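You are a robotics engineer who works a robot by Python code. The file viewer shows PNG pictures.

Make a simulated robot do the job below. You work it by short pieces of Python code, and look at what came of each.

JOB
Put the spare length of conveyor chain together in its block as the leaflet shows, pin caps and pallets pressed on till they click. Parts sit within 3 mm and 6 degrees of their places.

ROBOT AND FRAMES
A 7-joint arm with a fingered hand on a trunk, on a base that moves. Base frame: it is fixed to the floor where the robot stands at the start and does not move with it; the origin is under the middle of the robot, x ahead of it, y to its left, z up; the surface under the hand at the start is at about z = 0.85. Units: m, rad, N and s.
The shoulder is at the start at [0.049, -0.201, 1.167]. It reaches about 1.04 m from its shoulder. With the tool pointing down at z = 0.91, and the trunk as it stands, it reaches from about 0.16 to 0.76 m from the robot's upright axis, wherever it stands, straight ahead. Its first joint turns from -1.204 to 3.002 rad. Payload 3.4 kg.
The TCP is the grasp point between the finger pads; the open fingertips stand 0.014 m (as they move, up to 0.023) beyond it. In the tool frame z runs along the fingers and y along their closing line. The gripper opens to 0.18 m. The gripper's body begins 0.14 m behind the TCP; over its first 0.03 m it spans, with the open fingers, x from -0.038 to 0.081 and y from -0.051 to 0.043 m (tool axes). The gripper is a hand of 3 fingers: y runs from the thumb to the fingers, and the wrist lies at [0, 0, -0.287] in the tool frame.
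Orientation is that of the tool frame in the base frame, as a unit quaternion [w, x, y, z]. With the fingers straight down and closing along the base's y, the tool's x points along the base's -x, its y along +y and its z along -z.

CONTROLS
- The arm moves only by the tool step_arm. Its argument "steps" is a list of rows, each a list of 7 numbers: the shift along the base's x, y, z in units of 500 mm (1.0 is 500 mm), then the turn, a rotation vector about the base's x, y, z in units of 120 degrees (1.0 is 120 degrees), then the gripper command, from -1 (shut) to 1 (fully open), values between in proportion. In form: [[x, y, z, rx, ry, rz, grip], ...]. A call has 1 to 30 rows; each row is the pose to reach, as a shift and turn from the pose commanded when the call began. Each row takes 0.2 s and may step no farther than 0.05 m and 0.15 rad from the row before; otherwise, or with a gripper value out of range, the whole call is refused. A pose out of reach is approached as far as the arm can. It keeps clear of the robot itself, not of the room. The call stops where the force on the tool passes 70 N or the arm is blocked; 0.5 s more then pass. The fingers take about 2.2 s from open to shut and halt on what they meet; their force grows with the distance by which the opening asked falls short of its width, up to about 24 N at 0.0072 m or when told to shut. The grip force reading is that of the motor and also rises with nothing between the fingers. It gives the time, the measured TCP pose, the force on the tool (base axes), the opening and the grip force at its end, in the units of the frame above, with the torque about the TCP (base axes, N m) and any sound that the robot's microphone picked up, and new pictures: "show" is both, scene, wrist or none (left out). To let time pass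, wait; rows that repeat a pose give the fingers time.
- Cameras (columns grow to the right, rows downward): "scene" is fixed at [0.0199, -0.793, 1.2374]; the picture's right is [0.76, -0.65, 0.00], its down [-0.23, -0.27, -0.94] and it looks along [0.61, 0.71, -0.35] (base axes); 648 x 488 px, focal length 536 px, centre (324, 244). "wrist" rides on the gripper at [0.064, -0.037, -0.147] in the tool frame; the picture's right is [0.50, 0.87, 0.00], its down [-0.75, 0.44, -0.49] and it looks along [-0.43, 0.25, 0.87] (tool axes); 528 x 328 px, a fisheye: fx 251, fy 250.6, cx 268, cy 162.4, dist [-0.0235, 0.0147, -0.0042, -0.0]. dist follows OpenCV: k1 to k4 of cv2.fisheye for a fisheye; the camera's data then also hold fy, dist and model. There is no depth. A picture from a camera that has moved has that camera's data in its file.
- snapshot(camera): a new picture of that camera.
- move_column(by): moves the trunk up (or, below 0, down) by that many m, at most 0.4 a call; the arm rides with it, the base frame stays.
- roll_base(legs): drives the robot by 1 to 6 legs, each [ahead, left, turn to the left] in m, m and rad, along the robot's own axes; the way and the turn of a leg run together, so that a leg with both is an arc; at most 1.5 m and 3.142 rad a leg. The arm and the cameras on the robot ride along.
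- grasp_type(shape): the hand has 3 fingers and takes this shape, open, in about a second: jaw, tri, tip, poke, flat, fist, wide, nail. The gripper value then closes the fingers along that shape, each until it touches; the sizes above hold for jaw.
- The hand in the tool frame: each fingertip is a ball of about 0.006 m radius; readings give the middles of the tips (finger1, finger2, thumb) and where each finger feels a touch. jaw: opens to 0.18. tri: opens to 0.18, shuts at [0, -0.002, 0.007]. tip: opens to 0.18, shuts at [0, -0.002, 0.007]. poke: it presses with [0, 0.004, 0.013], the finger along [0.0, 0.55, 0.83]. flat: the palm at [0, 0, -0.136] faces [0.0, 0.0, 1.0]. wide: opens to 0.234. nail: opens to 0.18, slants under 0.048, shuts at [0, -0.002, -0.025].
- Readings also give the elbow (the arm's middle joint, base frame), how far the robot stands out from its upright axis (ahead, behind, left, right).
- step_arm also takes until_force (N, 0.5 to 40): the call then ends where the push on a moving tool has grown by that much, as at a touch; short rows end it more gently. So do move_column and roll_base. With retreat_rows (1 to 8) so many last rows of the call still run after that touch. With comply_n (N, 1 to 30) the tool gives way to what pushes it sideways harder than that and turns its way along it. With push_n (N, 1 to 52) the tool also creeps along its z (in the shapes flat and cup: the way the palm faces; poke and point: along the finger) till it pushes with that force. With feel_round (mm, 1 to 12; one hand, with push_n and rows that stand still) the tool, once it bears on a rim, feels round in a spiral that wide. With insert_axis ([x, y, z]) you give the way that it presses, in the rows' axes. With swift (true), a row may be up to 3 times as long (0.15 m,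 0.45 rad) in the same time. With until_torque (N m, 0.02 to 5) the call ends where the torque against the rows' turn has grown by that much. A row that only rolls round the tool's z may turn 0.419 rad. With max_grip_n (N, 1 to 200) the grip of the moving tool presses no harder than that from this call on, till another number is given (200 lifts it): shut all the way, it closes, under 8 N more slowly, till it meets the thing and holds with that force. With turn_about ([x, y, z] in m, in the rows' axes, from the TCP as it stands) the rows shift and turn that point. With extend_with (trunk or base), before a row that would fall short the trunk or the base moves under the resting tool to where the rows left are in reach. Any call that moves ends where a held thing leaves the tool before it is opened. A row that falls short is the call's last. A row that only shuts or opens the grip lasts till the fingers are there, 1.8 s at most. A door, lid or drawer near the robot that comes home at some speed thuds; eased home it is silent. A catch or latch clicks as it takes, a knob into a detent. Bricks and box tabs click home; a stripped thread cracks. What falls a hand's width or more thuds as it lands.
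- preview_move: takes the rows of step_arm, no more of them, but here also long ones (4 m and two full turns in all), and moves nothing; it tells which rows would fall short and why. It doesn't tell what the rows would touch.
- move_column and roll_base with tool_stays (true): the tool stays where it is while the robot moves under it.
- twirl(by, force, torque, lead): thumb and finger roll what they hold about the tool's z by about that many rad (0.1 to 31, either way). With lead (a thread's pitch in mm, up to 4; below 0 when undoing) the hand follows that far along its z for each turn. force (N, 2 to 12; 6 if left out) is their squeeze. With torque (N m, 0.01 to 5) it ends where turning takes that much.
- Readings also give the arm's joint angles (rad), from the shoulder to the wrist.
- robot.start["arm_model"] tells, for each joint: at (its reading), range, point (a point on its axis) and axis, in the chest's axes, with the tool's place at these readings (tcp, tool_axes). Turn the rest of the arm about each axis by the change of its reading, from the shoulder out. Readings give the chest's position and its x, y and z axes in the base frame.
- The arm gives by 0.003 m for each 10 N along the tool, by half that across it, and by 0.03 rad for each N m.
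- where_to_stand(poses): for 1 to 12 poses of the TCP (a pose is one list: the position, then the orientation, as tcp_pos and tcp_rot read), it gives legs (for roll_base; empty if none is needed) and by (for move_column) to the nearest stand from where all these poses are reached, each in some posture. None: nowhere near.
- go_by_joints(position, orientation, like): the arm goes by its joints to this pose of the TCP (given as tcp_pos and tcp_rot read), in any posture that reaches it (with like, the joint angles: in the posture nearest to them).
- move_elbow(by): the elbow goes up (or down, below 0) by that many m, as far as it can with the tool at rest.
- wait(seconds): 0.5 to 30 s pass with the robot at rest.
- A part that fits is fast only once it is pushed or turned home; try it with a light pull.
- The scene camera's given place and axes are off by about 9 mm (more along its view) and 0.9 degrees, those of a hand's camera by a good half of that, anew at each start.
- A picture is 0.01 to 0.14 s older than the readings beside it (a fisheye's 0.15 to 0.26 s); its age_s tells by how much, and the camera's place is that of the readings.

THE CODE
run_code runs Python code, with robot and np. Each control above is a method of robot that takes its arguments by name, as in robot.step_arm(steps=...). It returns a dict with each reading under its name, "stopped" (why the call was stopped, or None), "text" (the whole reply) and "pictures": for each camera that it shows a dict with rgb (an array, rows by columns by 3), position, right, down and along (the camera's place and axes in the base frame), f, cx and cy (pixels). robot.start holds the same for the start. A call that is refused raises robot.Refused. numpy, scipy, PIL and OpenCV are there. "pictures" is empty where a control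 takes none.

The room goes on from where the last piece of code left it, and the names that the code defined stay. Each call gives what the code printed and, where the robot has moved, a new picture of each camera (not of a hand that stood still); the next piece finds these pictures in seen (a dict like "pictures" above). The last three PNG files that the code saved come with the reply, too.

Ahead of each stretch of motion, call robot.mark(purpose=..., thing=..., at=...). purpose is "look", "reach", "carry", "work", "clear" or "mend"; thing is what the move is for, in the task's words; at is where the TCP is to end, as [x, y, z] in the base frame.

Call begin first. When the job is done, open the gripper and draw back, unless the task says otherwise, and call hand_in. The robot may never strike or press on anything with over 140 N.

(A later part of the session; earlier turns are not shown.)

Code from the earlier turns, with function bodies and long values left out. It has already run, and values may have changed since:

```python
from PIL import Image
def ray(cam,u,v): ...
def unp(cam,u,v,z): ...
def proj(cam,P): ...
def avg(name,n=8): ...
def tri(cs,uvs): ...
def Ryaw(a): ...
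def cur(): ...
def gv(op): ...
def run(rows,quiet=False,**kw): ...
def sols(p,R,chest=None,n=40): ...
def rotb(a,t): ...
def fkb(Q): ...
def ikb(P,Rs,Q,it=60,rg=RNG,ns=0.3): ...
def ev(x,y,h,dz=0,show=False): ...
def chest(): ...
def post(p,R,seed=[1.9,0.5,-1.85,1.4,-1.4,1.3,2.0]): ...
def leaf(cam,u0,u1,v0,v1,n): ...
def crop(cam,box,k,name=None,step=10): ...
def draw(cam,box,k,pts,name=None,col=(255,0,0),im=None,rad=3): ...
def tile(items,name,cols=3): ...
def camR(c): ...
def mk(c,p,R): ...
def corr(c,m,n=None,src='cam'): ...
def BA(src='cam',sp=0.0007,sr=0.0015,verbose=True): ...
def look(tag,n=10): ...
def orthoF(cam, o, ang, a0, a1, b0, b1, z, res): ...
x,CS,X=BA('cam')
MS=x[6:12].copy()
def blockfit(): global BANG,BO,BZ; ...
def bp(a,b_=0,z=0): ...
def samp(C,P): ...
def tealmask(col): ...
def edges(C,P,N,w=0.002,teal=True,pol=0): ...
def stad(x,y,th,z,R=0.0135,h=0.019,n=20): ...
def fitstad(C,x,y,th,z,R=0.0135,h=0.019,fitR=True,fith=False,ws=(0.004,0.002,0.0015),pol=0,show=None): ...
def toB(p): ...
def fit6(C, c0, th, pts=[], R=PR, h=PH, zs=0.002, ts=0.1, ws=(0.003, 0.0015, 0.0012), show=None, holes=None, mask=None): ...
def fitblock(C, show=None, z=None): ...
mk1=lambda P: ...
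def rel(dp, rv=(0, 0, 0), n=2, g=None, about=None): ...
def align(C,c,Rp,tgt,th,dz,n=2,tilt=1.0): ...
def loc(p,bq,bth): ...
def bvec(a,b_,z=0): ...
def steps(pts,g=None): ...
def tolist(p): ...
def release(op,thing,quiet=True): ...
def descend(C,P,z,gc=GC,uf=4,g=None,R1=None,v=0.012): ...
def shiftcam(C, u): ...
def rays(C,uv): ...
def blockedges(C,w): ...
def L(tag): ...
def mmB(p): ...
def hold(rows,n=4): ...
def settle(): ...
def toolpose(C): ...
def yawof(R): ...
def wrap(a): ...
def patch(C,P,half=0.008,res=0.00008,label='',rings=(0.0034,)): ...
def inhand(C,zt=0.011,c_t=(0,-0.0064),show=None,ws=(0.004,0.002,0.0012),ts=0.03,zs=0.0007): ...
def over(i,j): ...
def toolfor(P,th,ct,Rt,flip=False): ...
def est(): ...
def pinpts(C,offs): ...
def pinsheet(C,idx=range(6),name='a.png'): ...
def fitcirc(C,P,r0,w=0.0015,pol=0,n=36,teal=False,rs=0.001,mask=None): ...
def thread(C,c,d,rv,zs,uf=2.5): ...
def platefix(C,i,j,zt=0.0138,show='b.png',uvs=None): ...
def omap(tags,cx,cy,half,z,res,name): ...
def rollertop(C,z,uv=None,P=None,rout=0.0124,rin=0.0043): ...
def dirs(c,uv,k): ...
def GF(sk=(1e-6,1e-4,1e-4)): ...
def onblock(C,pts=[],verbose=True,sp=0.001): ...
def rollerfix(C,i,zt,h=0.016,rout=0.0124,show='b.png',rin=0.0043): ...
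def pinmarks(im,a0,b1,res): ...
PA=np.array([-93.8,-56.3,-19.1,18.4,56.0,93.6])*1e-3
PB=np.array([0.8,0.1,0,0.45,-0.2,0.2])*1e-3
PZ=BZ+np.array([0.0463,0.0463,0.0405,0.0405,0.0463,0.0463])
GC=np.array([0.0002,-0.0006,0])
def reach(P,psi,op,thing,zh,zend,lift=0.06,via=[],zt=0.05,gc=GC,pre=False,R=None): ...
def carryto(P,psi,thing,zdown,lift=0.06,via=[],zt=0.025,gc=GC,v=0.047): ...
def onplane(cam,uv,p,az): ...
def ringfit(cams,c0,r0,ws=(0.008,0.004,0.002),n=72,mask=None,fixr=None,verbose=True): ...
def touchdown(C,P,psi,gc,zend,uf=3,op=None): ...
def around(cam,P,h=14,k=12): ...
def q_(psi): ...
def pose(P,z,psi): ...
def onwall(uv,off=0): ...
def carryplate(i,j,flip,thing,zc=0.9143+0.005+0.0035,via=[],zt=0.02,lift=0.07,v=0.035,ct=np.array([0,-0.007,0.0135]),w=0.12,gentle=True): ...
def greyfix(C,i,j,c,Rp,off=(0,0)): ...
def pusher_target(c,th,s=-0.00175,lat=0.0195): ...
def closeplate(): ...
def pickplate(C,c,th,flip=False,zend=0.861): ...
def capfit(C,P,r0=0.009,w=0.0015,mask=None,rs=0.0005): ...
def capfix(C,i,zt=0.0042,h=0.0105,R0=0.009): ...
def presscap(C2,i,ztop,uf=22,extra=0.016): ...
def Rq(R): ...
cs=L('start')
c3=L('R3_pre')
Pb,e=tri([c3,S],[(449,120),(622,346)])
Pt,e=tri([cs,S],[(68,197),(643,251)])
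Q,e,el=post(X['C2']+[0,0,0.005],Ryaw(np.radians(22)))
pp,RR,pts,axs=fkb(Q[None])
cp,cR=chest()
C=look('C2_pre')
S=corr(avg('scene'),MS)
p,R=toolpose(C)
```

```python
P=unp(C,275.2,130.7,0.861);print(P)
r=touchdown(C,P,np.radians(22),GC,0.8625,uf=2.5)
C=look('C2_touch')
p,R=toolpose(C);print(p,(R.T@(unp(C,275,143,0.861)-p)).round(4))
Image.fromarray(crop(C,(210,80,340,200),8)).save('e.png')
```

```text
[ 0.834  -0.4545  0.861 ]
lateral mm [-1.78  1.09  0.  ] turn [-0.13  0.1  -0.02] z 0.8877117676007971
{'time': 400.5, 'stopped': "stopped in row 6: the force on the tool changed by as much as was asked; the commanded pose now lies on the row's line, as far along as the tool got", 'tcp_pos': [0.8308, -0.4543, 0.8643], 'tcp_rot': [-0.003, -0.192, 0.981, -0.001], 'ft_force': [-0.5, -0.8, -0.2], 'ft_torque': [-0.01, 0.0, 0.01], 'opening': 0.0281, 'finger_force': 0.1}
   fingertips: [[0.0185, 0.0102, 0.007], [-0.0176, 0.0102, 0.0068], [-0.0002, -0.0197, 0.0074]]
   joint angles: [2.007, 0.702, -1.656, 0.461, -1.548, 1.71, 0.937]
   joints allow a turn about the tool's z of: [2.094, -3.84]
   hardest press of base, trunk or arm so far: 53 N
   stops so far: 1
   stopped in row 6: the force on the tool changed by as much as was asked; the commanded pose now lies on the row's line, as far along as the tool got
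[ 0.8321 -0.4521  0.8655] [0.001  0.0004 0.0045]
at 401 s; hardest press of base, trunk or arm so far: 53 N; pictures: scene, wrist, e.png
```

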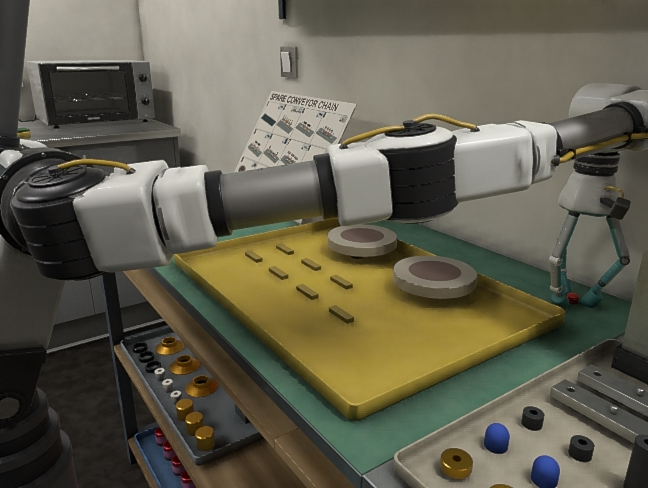

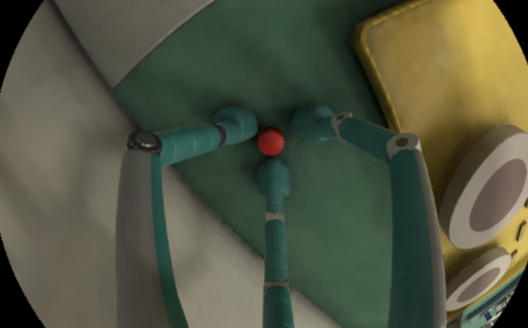

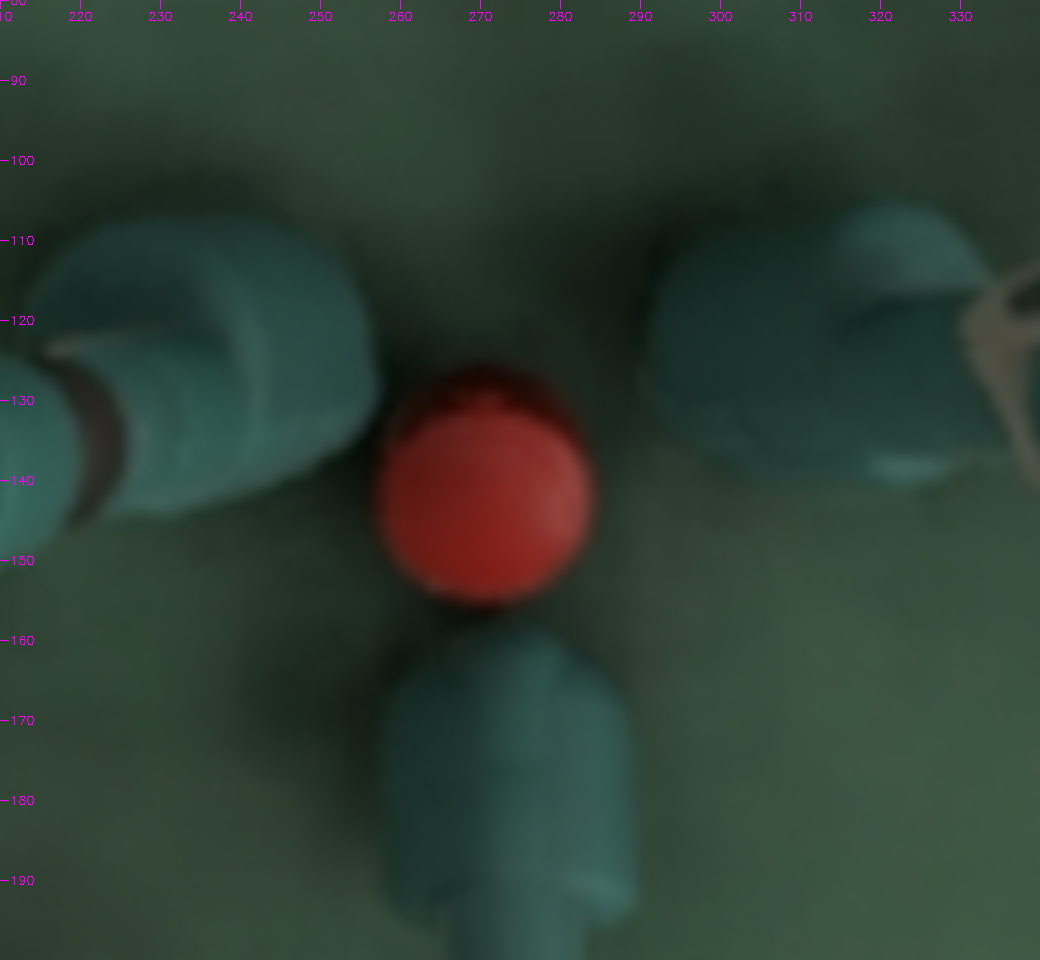

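```python
r=run([[0,0,0,0,0,0,-1]]*3,max_grip_n=8)
C=look('C2_grip')
Image.fromarray(crop(C,(210,80,340,200),8)).save('e.png')
```

```text
{'time': 402.5, 'stopped': None, 'tcp_pos': [0.8303, -0.4528, 0.8657], 'tcp_rot': [-0.003, -0.191, 0.982, -0.001], 'ft_force': [-1.6, 0.2, 0.3], 'ft_torque': [0.0, 0.01, -0.02], 'opening': 0.0138, 'finger_force': 8.0}
   mean force: [0.07, 0.22, 0.08]
   fingertips: [[0.011, 0.0043, 0.0068], [-0.0117, 0.0074, 0.0075], [-0.0001, -0.0112, 0.0072]]
   touch: [[0.0069, 0.004, 0.0058], [-0.0086, 0.0065, 0.0064], [-0.0015, -0.007, 0.0061]]
   joint angles: [2.009, 0.71, -1.656, 0.478, -1.548, 1.71, 0.948]
   joints allow a turn about the tool's z of: [2.094, -3.84]
   hardest press of base, trunk or arm so far: 53 N
   stops so far: 1
at 403 s; hardest press of base, trunk or arm so far: 53 N; pictures: scene, wrist, e.png
```

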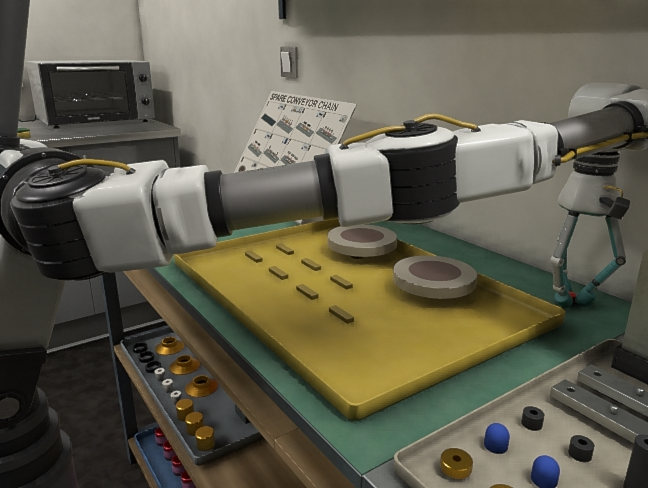

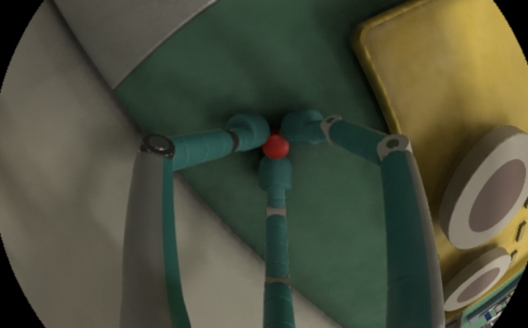

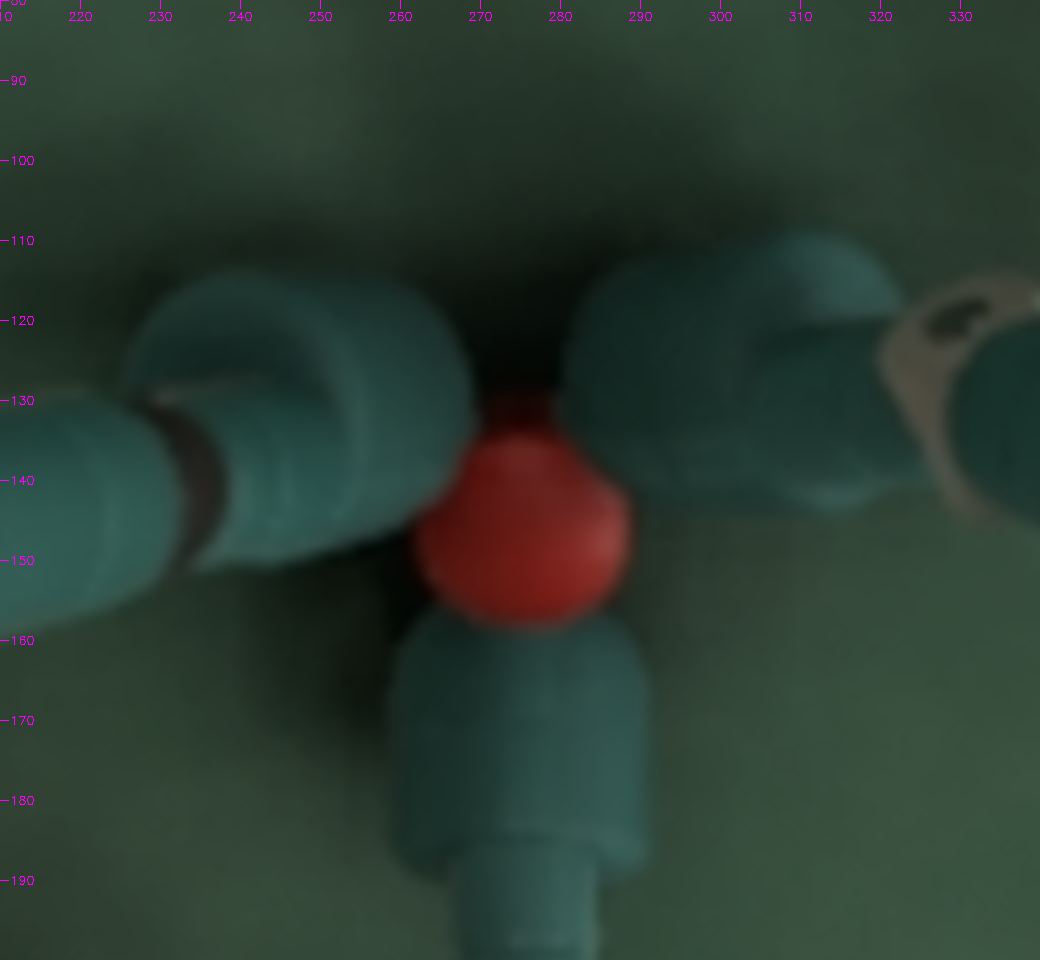

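```python
r=carryto(bp(PA[3],PB[3],PZ[3]+0.0187),np.radians(69),'pin cap',0.917,lift=0.04,via=[np.array([0.795,-0.385,0.94])])
C=look('C2_over');S=corr(avg('scene'),MS)
C2=onblock(C);pinsheet(C2,[0,1,4,5],'e.png')
top=capfix(C2,3)
Image.fromarray(crop(C,(170,60,380,230),5)).save('f.png')
```

```text
20 every row is in reach
{'time': 408.3, 'stopped': None, 'tcp_pos': [0.585, 0.2878, 0.9251], 'tcp_rot': [0.002, -0.563, 0.826, 0.0], 'ft_force': [-0.1, -0.2, 0.1], 'ft_torque': [-0.01, 0.02, -0.03], 'opening': 0.013, 'finger_force': 8.2}
   mean force: [-0.12, 0.25, -0.17]
   fingertips: [[0.01, 0.0056, 0.0074], [-0.0117, 0.0074, 0.0075], [-0.0001, -0.0112, 0.0072]]
   touch: [[0.0055, 0.0042, 0.0064], [-0.0096, 0.0054, 0.0061], [-0.0013, -0.0073, 0.0061]]
   joint angles: [2.122, -0.206, -1.515, 1.086, -1.318, 1.696, 1.686]
   joints allow a turn about the tool's z of: [1.396, -4.538]
   hardest press of base, trunk or arm so far: 53 N
   stops so far: 1
cam shift mm [-0.05  1.42  0.42] deg [-0.05  0.02 -0.  ] edges [(57, -0.28), (137, -0.08), (36, 0.1), (40, 0.04)] pts []
cap [15.92  5.98] [ 0.009  42.      0.1975] pin 18.4 0.45000000000000007 top z 0.9224328336980787 gap 0.0036129491327333563 in hand [-2.4  2.7  4.2]
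at 408 s; hardest press of base, trunk or arm so far: 53 N; pictures: scene, wrist, e.png, b.png, f.png
```

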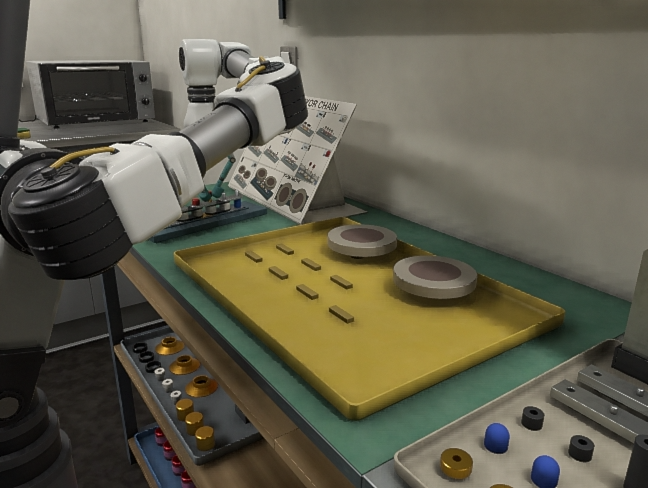

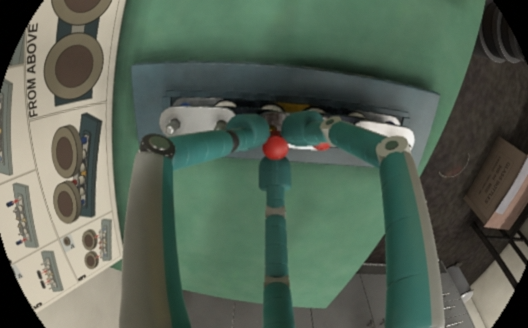

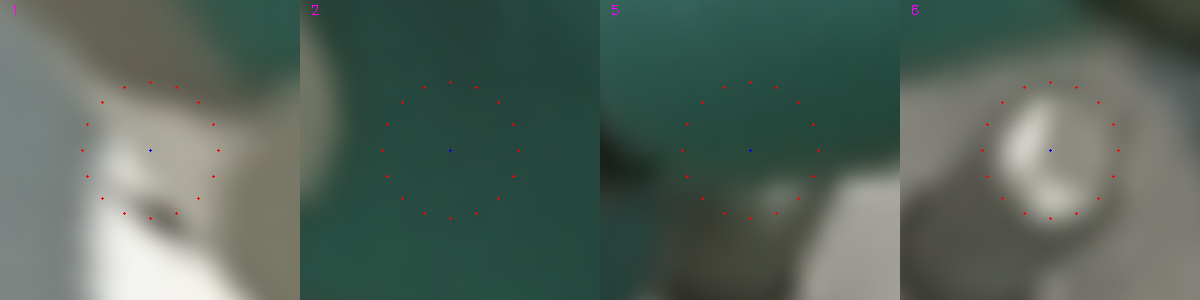

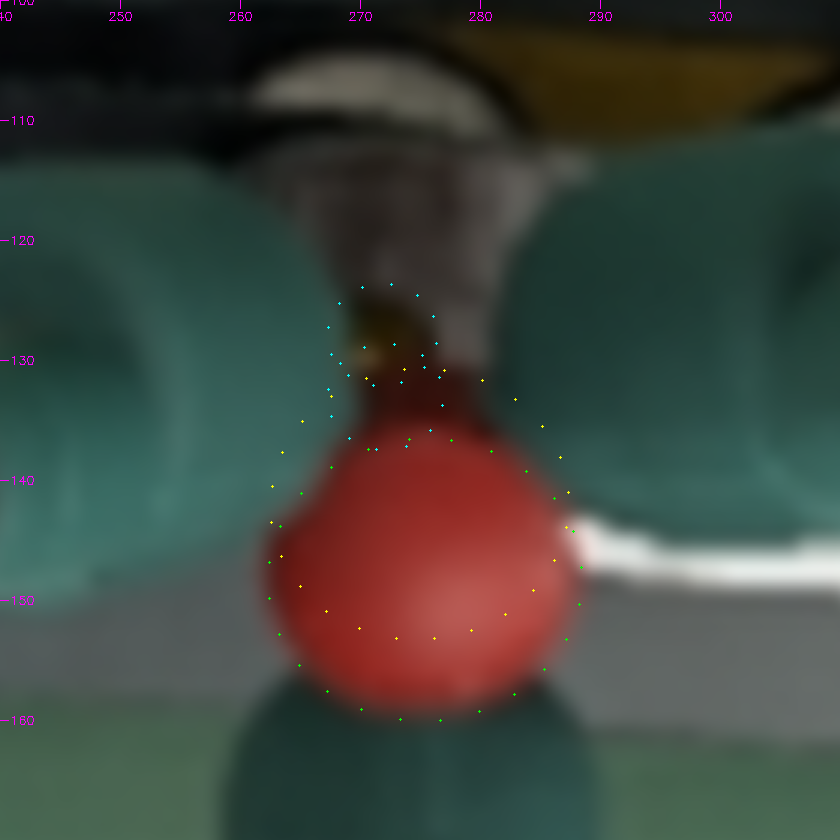

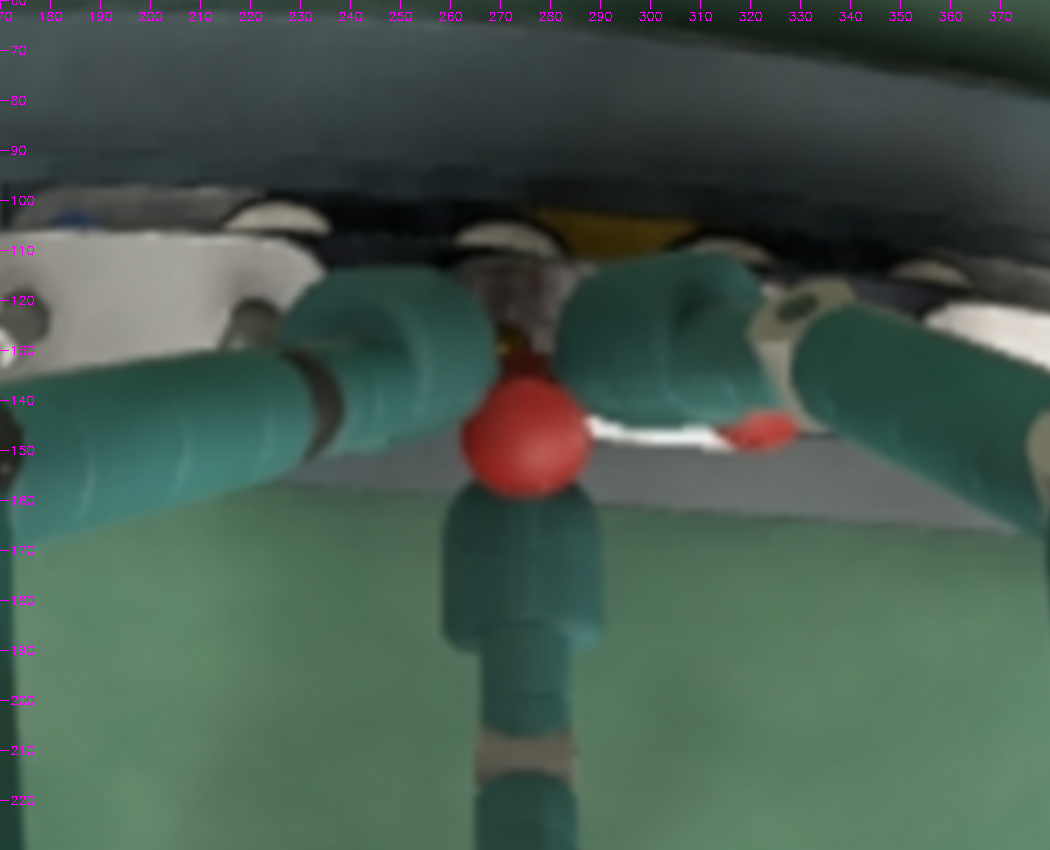

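```python
d=bp(0.0184,0.0007)-bp(0.0159,0.0056);print(d)
r=run(hold(rel(d+[0,0,-0.0005],n=2),3))
C=look('C2_over2');C2=onblock(C);top=capfix(C2,3,zt=0.0034,h=0.011)
```

```text
[ 0.0028 -0.0047  0.    ]
{'time': 409.4, 'stopped': None, 'tcp_pos': [0.5879, 0.2846, 0.9233], 'tcp_rot': [0.002, -0.563, 0.826, 0.0], 'ft_force': [1.1, -0.3, -0.4], 'ft_torque': [-0.02, -0.01, 0.02], 'opening': 0.0142, 'finger_force': 8.7}
   mean force: [0.09, 0.47, -0.21]
   fingertips: [[0.0102, 0.006, 0.0065], [-0.0117, 0.0074, 0.0075], [0.0001, -0.0098, 0.0058]]
   touch: [[0.0073, 0.0053, 0.0058], [-0.0087, 0.0056, 0.0064], [-0.0009, -0.0063, 0.0056]]
   joint angles: [2.121, -0.194, -1.517, 1.091, -1.319, 1.696, 1.681]
   joints allow a turn about the tool's z of: [1.396, -4.538]
   hardest press of base, trunk or arm so far: 53 N
   stops so far: 1
cam shift mm [ 0.47 -0.51 -0.7 ] deg [-0.02  0.01 -0.  ] edges [(65, -0.22), (118, -0.1), (30, 0.03), (38, 0.06)] pts []
cap [19.77 -0.47] [ 0.0087 42.      0.2386] pin 18.4 0.45000000000000007 top z 0.9216430810578918 gap 0.00232319649254642 in hand [-2.3  2.4  3.4]
at 409 s; hardest press of base, trunk or arm so far: 53 N; pictures: scene, wrist, b.png
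```

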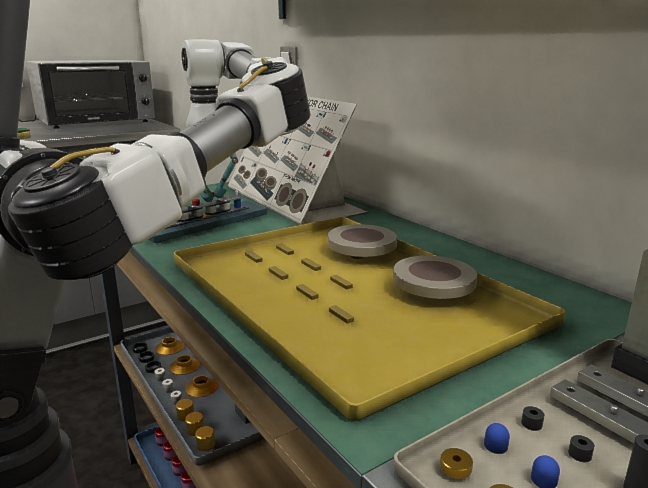

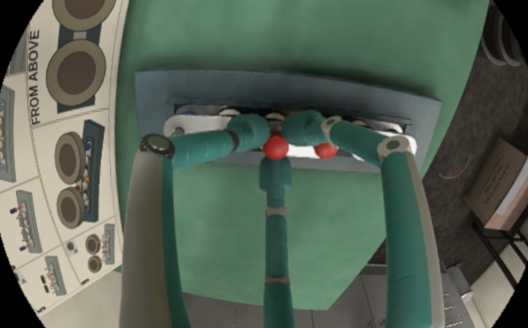

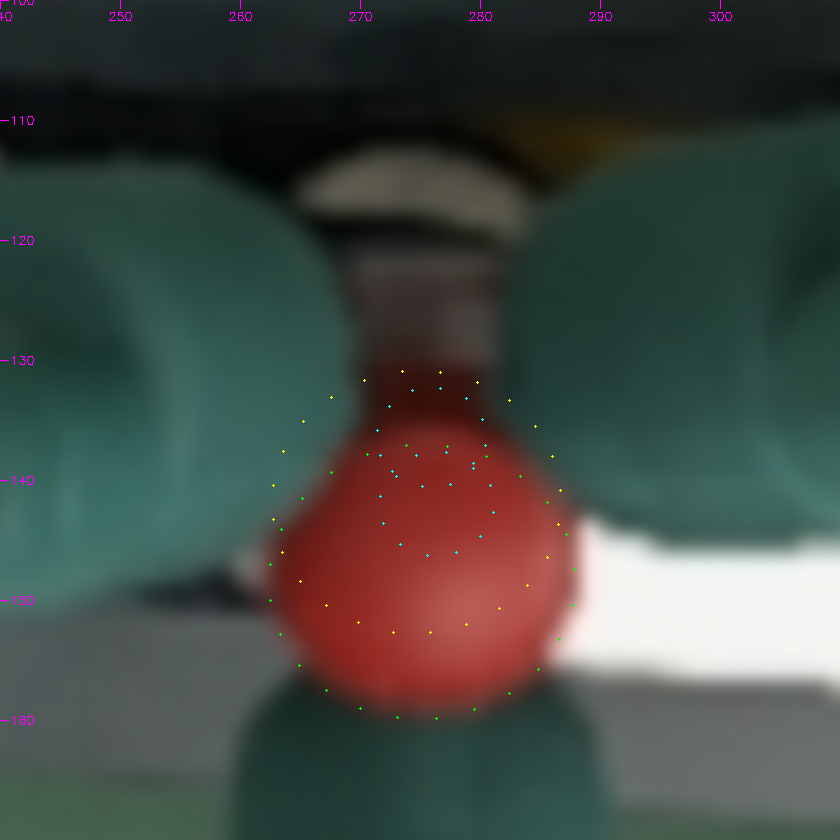

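```python
d=bp(0.0185,0.0005)-bp(0.01977,-0.0005)
r=thread(C2,top,d,np.zeros(3),[0.3,0.8,2,3.5,5,6.5,8,9.5],uf=2.5)
C=look('C2_on');C2=onblock(C);top=capfix(C2,3,zt=0.0034,h=0.011)
S=corr(avg('scene',16),MS);Image.fromarray(crop(S,(180,175,245,225),16,step=5)).save('e.png')
```

```text
{'time': 411.4, 'stopped': None, 'tcp_pos': [0.587, 0.2857, 0.9152], 'tcp_rot': [0.002, -0.563, 0.826, -0.001], 'ft_force': [-0.5, 0.6, -0.6], 'ft_torque': [-0.02, -0.02, 0.02], 'opening': 0.0142, 'finger_force': 8.4}
   fingertips: [[0.0101, 0.0056, 0.0063], [-0.0122, 0.0073, 0.0061], [-0.0001, -0.0104, 0.0075]]
   touch: [[0.0063, 0.005, 0.0063], [-0.0088, 0.0063, 0.0058], [-0.0006, -0.0069, 0.0065]]
   joint angles: [2.108, -0.195, -1.524, 1.101, -1.325, 1.686, 1.688]
   joints allow a turn about the tool's z of: [1.396, -4.712]
   hardest press of base, trunk or arm so far: 53 N
   stops so far: 1
cam shift mm [2.11 0.32 0.97] deg [-0.1   0.01 -0.01] edges [(65, -0.18), (122, -0.12), (34, 0.05), (40, 0.04)] pts []
cap [19.26  1.71] [ 0.0085 42.      0.1983] pin 18.4 0.45000000000000007 top z 0.9146211650496476 gap -0.00469871951569778 in hand [-2.7  2.1  3.4]
at 411 s; hardest press of base, trunk or arm so far: 53 N; pictures: scene, wrist, b.png, e.png
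```

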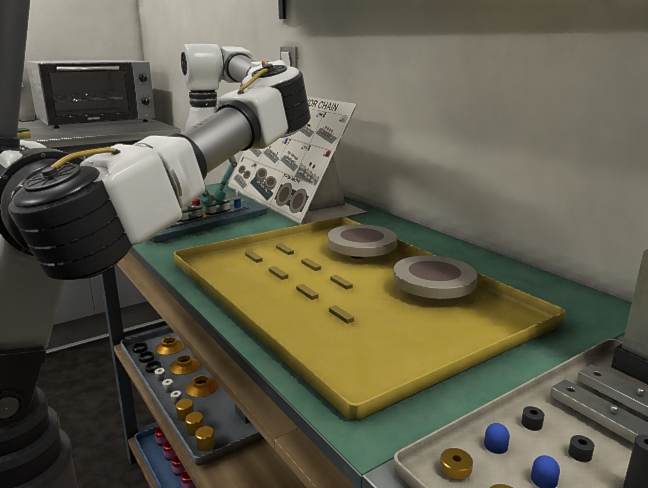

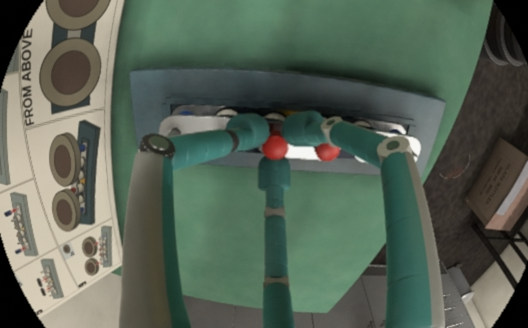

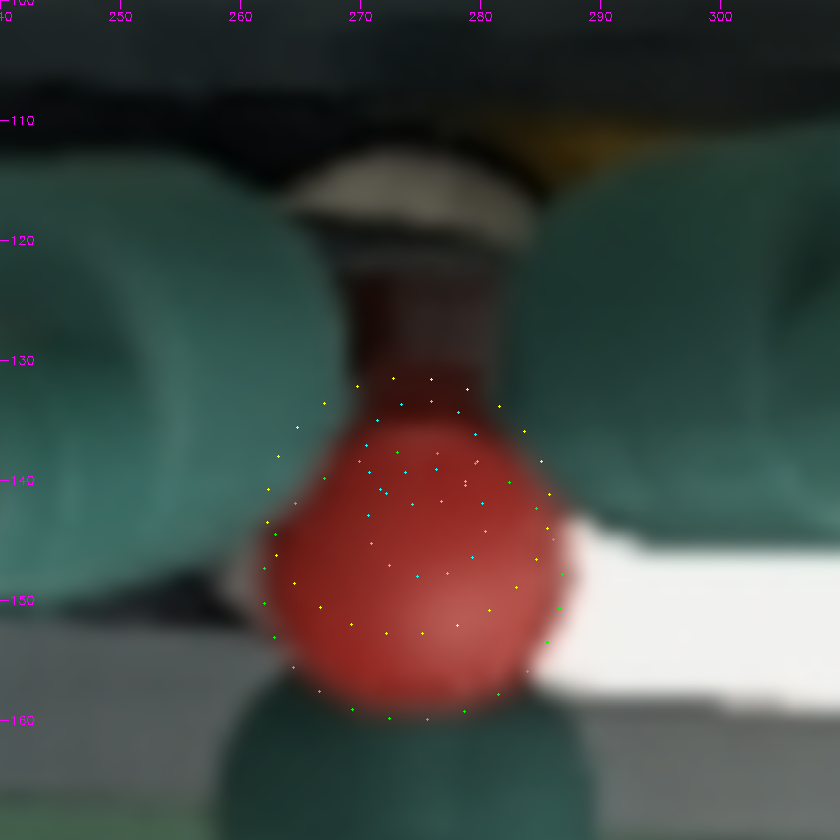

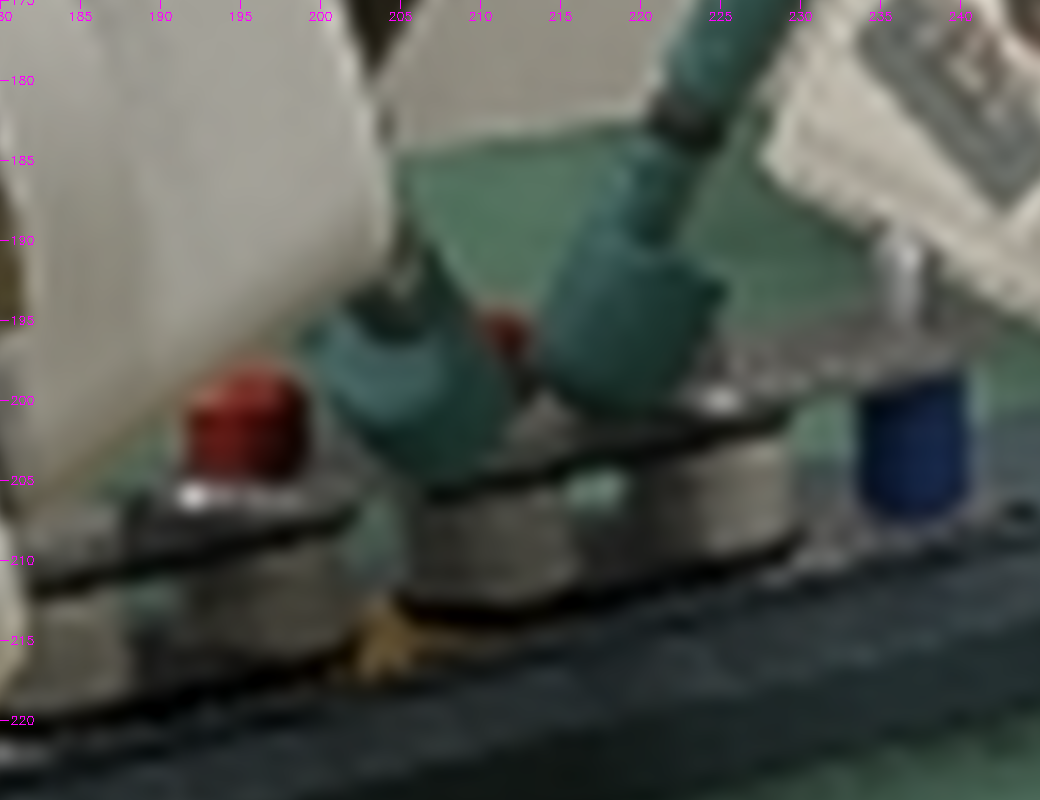

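```python
p,R=toolpose(C2);d=bp(0.0186,0.0008)-(p+R@np.array([0,0.0003,0.013]));d[2]=0;print(d*1e3,p)
p0,_=cur();zt=(p[2]+p0[2])/2
robot.mark(purpose='clear',thing='pin cap',at=tolist(p0+d+[0,0,0.935-zt]))
g=gv(0.026);up=0.935-zt
rows=[[0,0,0,0,0,0,g]]+[tolist([d[0]*f/0.5,d[1]*f/0.5,up*f/0.5,0,0,0,g]) for f in (0.25,0.7,1)]
r=run(rows,True)
robot.mark(purpose='work',thing='pin cap',at=tolist([p0[0]+d[0],p0[1]+d[1],0.925]))
zs=[0,-0.002,-0.0042]+list(np.arange(-0.0058,-0.024,-0.0014))
r=run([[0,0,float(z)/0.5,0,0,0,-1] for z in zs],until_force=22,max_grip_n=200)
C=look('C2_pressed');S=corr(avg('scene',16),MS);Image.fromarray(crop(S,(180,175,245,225),16,step=5)).save('e.png')
```

```text
[-1.2596  2.2088  0.    ] [0.5882 0.2866 0.918 ]
{'time': 418.0, 'stopped': "stopped in row 15: the force on the tool changed by as much as was asked; the commanded pose now lies on the row's line, as far along as the tool got", 'tcp_pos': [0.5854, 0.2876, 0.9278], 'tcp_rot': [0.001, -0.563, 0.826, 0.001], 'ft_force': [-0.7, -0.3, 2.8], 'ft_torque': [0.02, 0.03, -0.03], 'opening': 0.0, 'finger_force': 23.8}
   fingertips: [[0.004, 0.004, 0.0064], [-0.0033, 0.0037, 0.0062], [-0.0003, -0.0007, 0.006]]
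   joint angles: [2.124, -0.208, -1.513, 1.073, -1.314, 1.7, 1.677]
   joints allow a turn about the tool's z of: [1.396, -4.538]
   heard: snap
   hardest press of base, trunk or arm so far: 53 N
   stops so far: 1
   stopped in row 15: the force on the tool changed by as much as was asked; the commanded pose now lies on the row's line, as far along as the tool got
at 418 s; hardest press of base, trunk or arm so far: 53 N; pictures: scene, wrist, e.png
```

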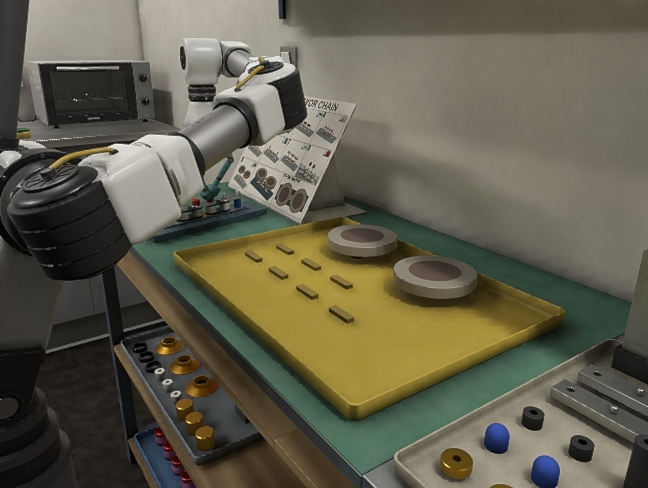

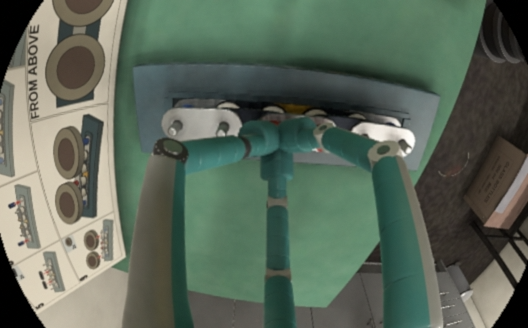

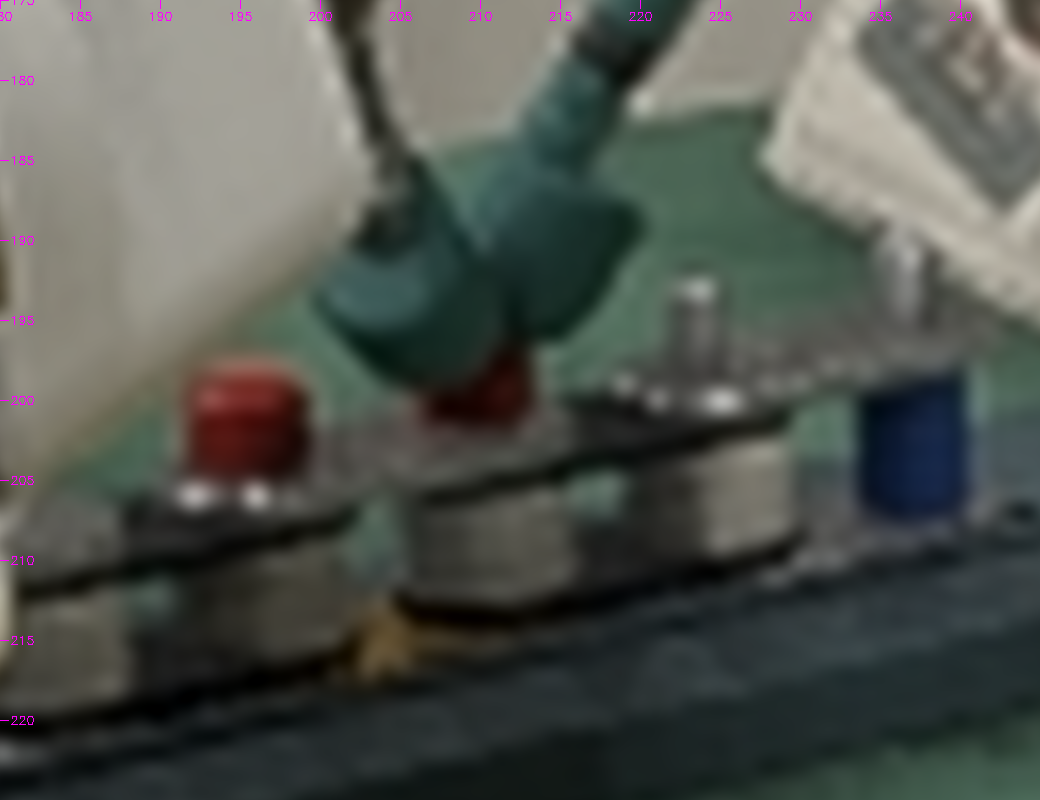

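```python
S=corr(avg('scene',40),MS);S_tray=S
def gam(c,g=0.6,k=1.0):
    c=dict(c);f=c['f32'] if 'f32' in c else c['rgb'].astype(np.float32);c['rgb']=np.clip(255*(np.clip(f*k/255,0,1))**g,0,255).astype(np.uint8);return c
Image.fromarray(crop(gam(S,0.7,1.6),(325,220,405,275),14,step=5)).save('e.png')
Image.fromarray(crop(gam(S,0.7,1.6),(385,250,485,315),12,step=5)).save('f.png')
Image.fromarray(crop(C,(0,0,130,328),4)).transpose(Image.ROTATE_270).save('g.png')
```

```text
at 418 s; hardest press of base, trunk or arm so far: 53 N; pictures: e.png, f.png, g.png
```

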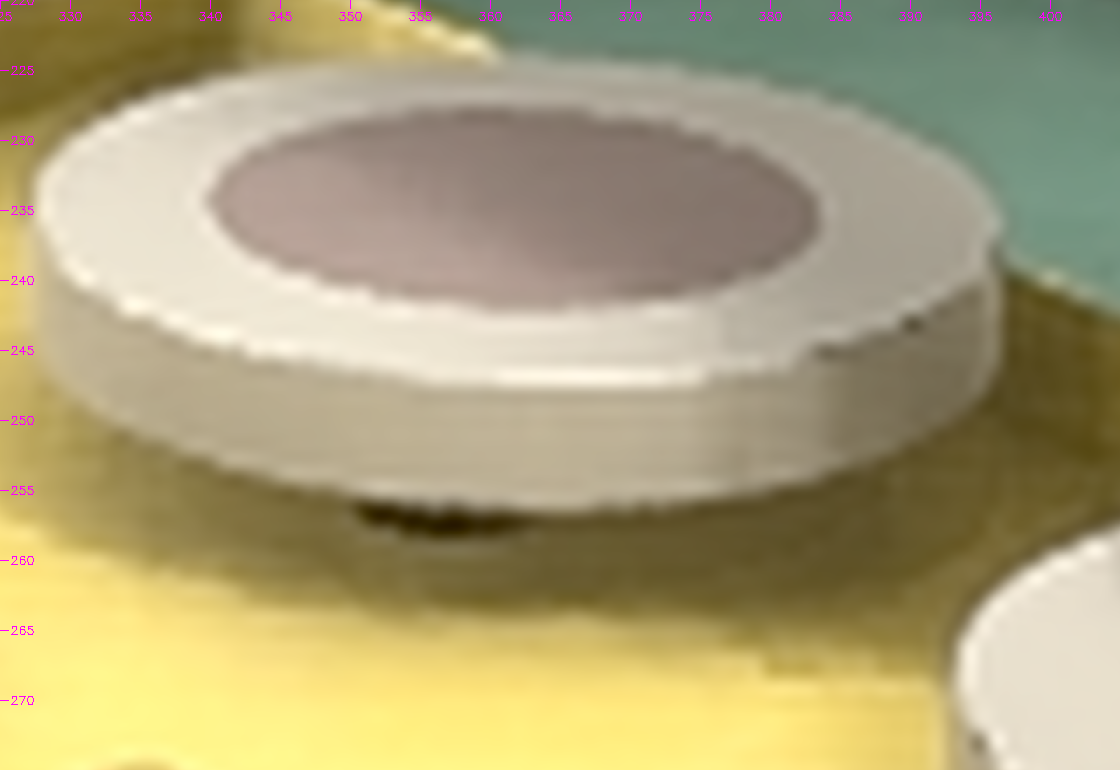

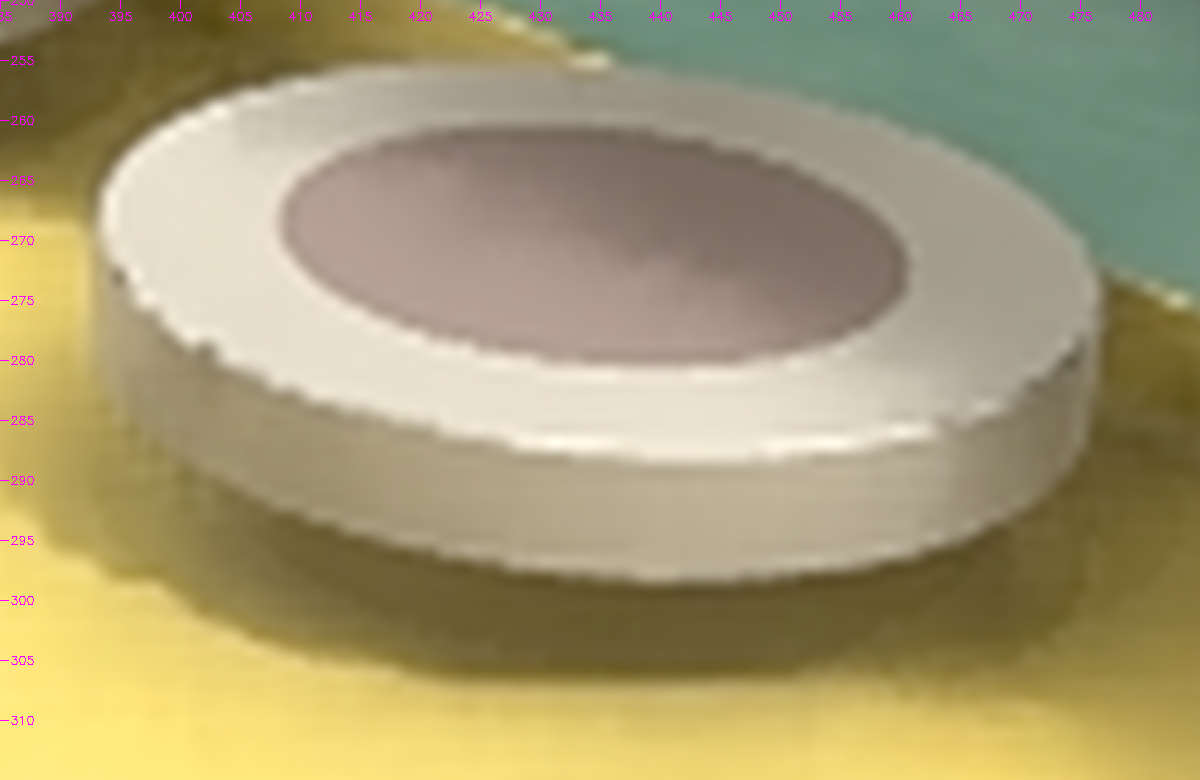

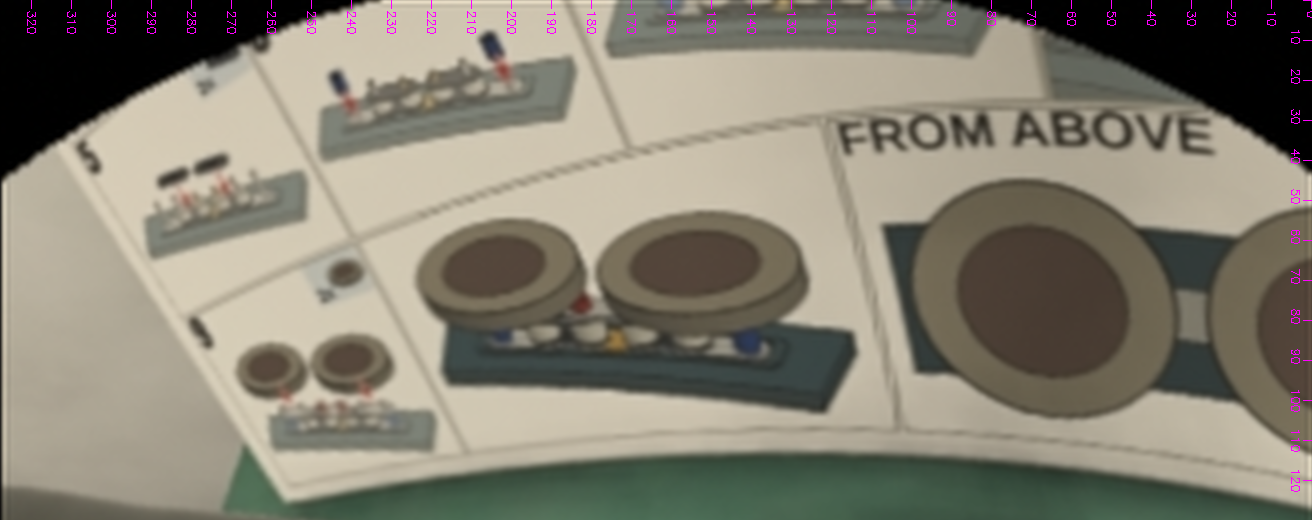

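```python
C2=onblock(C);p,R=toolpose(C2);d=bp(0.0186,0.0006)-(p+R@GC);d[2]=0;print(d,p)
robot.mark(purpose='work',thing='pin cap',at=tolist([p[0]+d[0],p[1]+d[1],0.9155]))
g=gv(0.026);dz=0.9160-(p[2]+cur()[0][2])/2
rows=[[0,0,0.002/0.5,0,0,0,-1],[0,0,0.002/0.5,0,0,0,g]]+[tolist([d[0]/0.5,d[1]/0.5,(0.002+(dz-0.002)*f)/0.5,0,0,0,g]) for f in (0.3,0.7,1)]
r=run(rows,until_force=5)
if not r['stopped']:
    r=run([[0,0,0,0,0,0,-1]]*3,max_grip_n=7)
    r=run(hold([[0,0,0.0012/0.5,0,0,0,-1],[0,0,0.0025/0.5,0,0,0,-1]],4),until_force=4)
Sb=corr(avg('scene',16),MS);tile([(S,(180,180,245,225),12),(Sb,(180,180,245,225),12)],'e.png',2)
```

```text
cam shift mm [ 0.13  0.7  -0.47] deg [0.   0.01 0.  ] edges [(43, -0.25), (134, -0.04), (38, -0.03), (40, 0.02)] pts []
[-0.0005 -0.0002  0.    ] [0.5866 0.2893 0.9275]
{'time': 420.2, 'stopped': None, 'tcp_pos': [0.5848, 0.2867, 0.9148], 'tcp_rot': [0.002, -0.563, 0.826, 0.0], 'ft_force': [-0.6, -0.4, 2.5], 'ft_torque': [-0.05, 0.03, -0.03], 'opening': 0.0265, 'finger_force': 0.0}
   fingertips: [[0.0168, 0.0099, 0.0068], [-0.0165, 0.011, 0.0068], [-0.0003, -0.0191, 0.0076]]
   touch: [[0.0155, 0.0101, 0.014], -, -]
   joint angles: [2.107, -0.199, -1.525, 1.101, -1.325, 1.682, 1.691]
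   joints allow a turn about the tool's z of: [1.396, -4.538]
   hardest press of base, trunk or arm so far: 53 N
   stops so far: 1
{'time': 421.8, 'stopped': None, 'tcp_pos': [0.5854, 0.2844, 0.9137], 'tcp_rot': [0.001, -0.563, 0.827, -0.001], 'ft_force': [0.4, -3.6, 4.4], 'ft_torque': [-0.07, 0.01, -0.02], 'opening': 0.0085, 'finger_force': 6.4}
   mean force: [0.64, -1.31, 3.84]
   fingertips: [[0.0075, 0.0057, 0.0076], [-0.0158, 0.0098, 0.0074], [0.0002, -0.0106, 0.0091]]
   touch: [[0.0073, 0.0056, 0.016], -, [-0.0025, -0.0115, 0.0165]]
   joint angles: [2.108, -0.199, -1.525, 1.1, -1.325, 1.686, 1.689]
   joints allow a turn about the tool's z of: [1.396, -4.538]
   hardest press of base, trunk or arm so far: 53 N
   stops so far: 1
{'time': 423.2, 'stopped': None, 'tcp_pos': [0.5846, 0.2853, 0.9147], 'tcp_rot': [0.002, -0.563, 0.827, -0.004], 'ft_force': [1.9, -3.7, 0.4], 'ft_torque': [-0.09, -0.02, -0.06], 'opening': 0.0086, 'finger_force': 6.4}
   mean force: [1.78, -3.63, 0.23]
   fingertips: [[0.0088, 0.0059, 0.0064], [-0.0151, 0.0092, 0.0067], [-0.0005, -0.0098, 0.0085]]
   touch: [[0.0108, 0.002, 0.014], -, [-0.0016, -0.0106, 0.0154]]
   joint angles: [2.112, -0.202, -1.525, 1.096, -1.326, 1.688, 1.691]
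   joints allow a turn about the tool's z of: [1.396, -4.538]
   hardest press of base, trunk or arm so far: 53 N
   stops so far: 1
at 423 s; hardest press of base, trunk or arm so far: 53 N; pictures: scene, wrist, e.png
```

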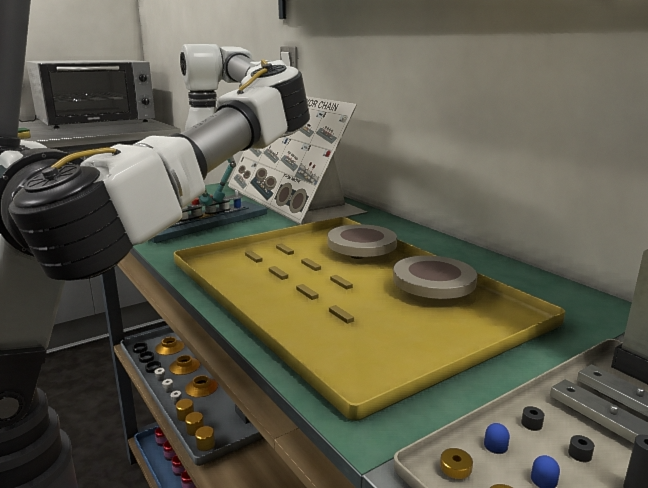

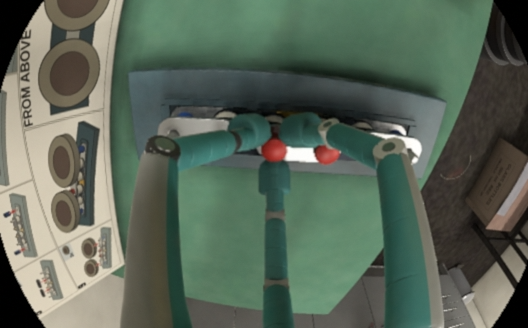

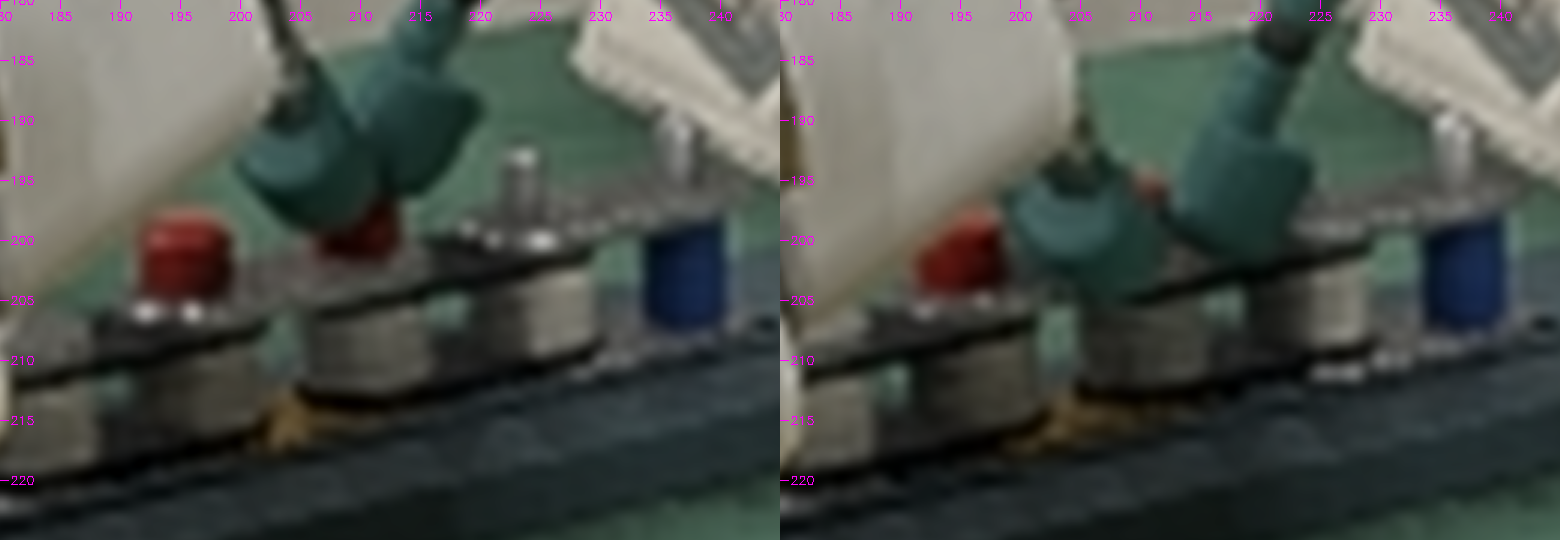

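```python
Cx=look('C2_badpinch')
p0,_=cur()
robot.mark(purpose='mend',thing='pin cap',at=tolist(p0+[0,0,0.003]))
g=gv(0.026)
r=run([[0,0,0,0,0,0,g]]+hold([[0,0,0.003/0.5,0,0,0,g]],3))
C=look('C2_open');Sb2=corr(avg('scene',16),MS)
tile([(S,(180,180,245,225),12),(Sb2,(180,180,245,225),12)],'e.png',2)
tile([(Cx,(150,80,430,190),5),(C,(150,80,430,190),5)],'f.png',1)
```

```text
{'time': 425.4, 'stopped': None, 'tcp_pos': [0.5853, 0.2897, 0.9193], 'tcp_rot': [0.001, -0.566, 0.824, -0.002], 'ft_force': [-0.6, -0.1, -0.7], 'ft_torque': [-0.03, -0.02, 0.0], 'opening': 0.0263, 'finger_force': 0.0}
   mean force: [0.21, 0.05, 0.07]
   fingertips: [[0.0176, 0.01, 0.0072], [-0.0166, 0.0102, 0.0065], [-0.0002, -0.0199, 0.0079]]
   joint angles: [2.115, -0.204, -1.52, 1.091, -1.321, 1.691, 1.681]
   joints allow a turn about the tool's z of: [1.396, -4.538]
   hardest press of base, trunk or arm so far: 53 N
   stops so far: 1
at 425 s; hardest press of base, trunk or arm so far: 53 N; pictures: scene, wrist, e.png, f.png
```

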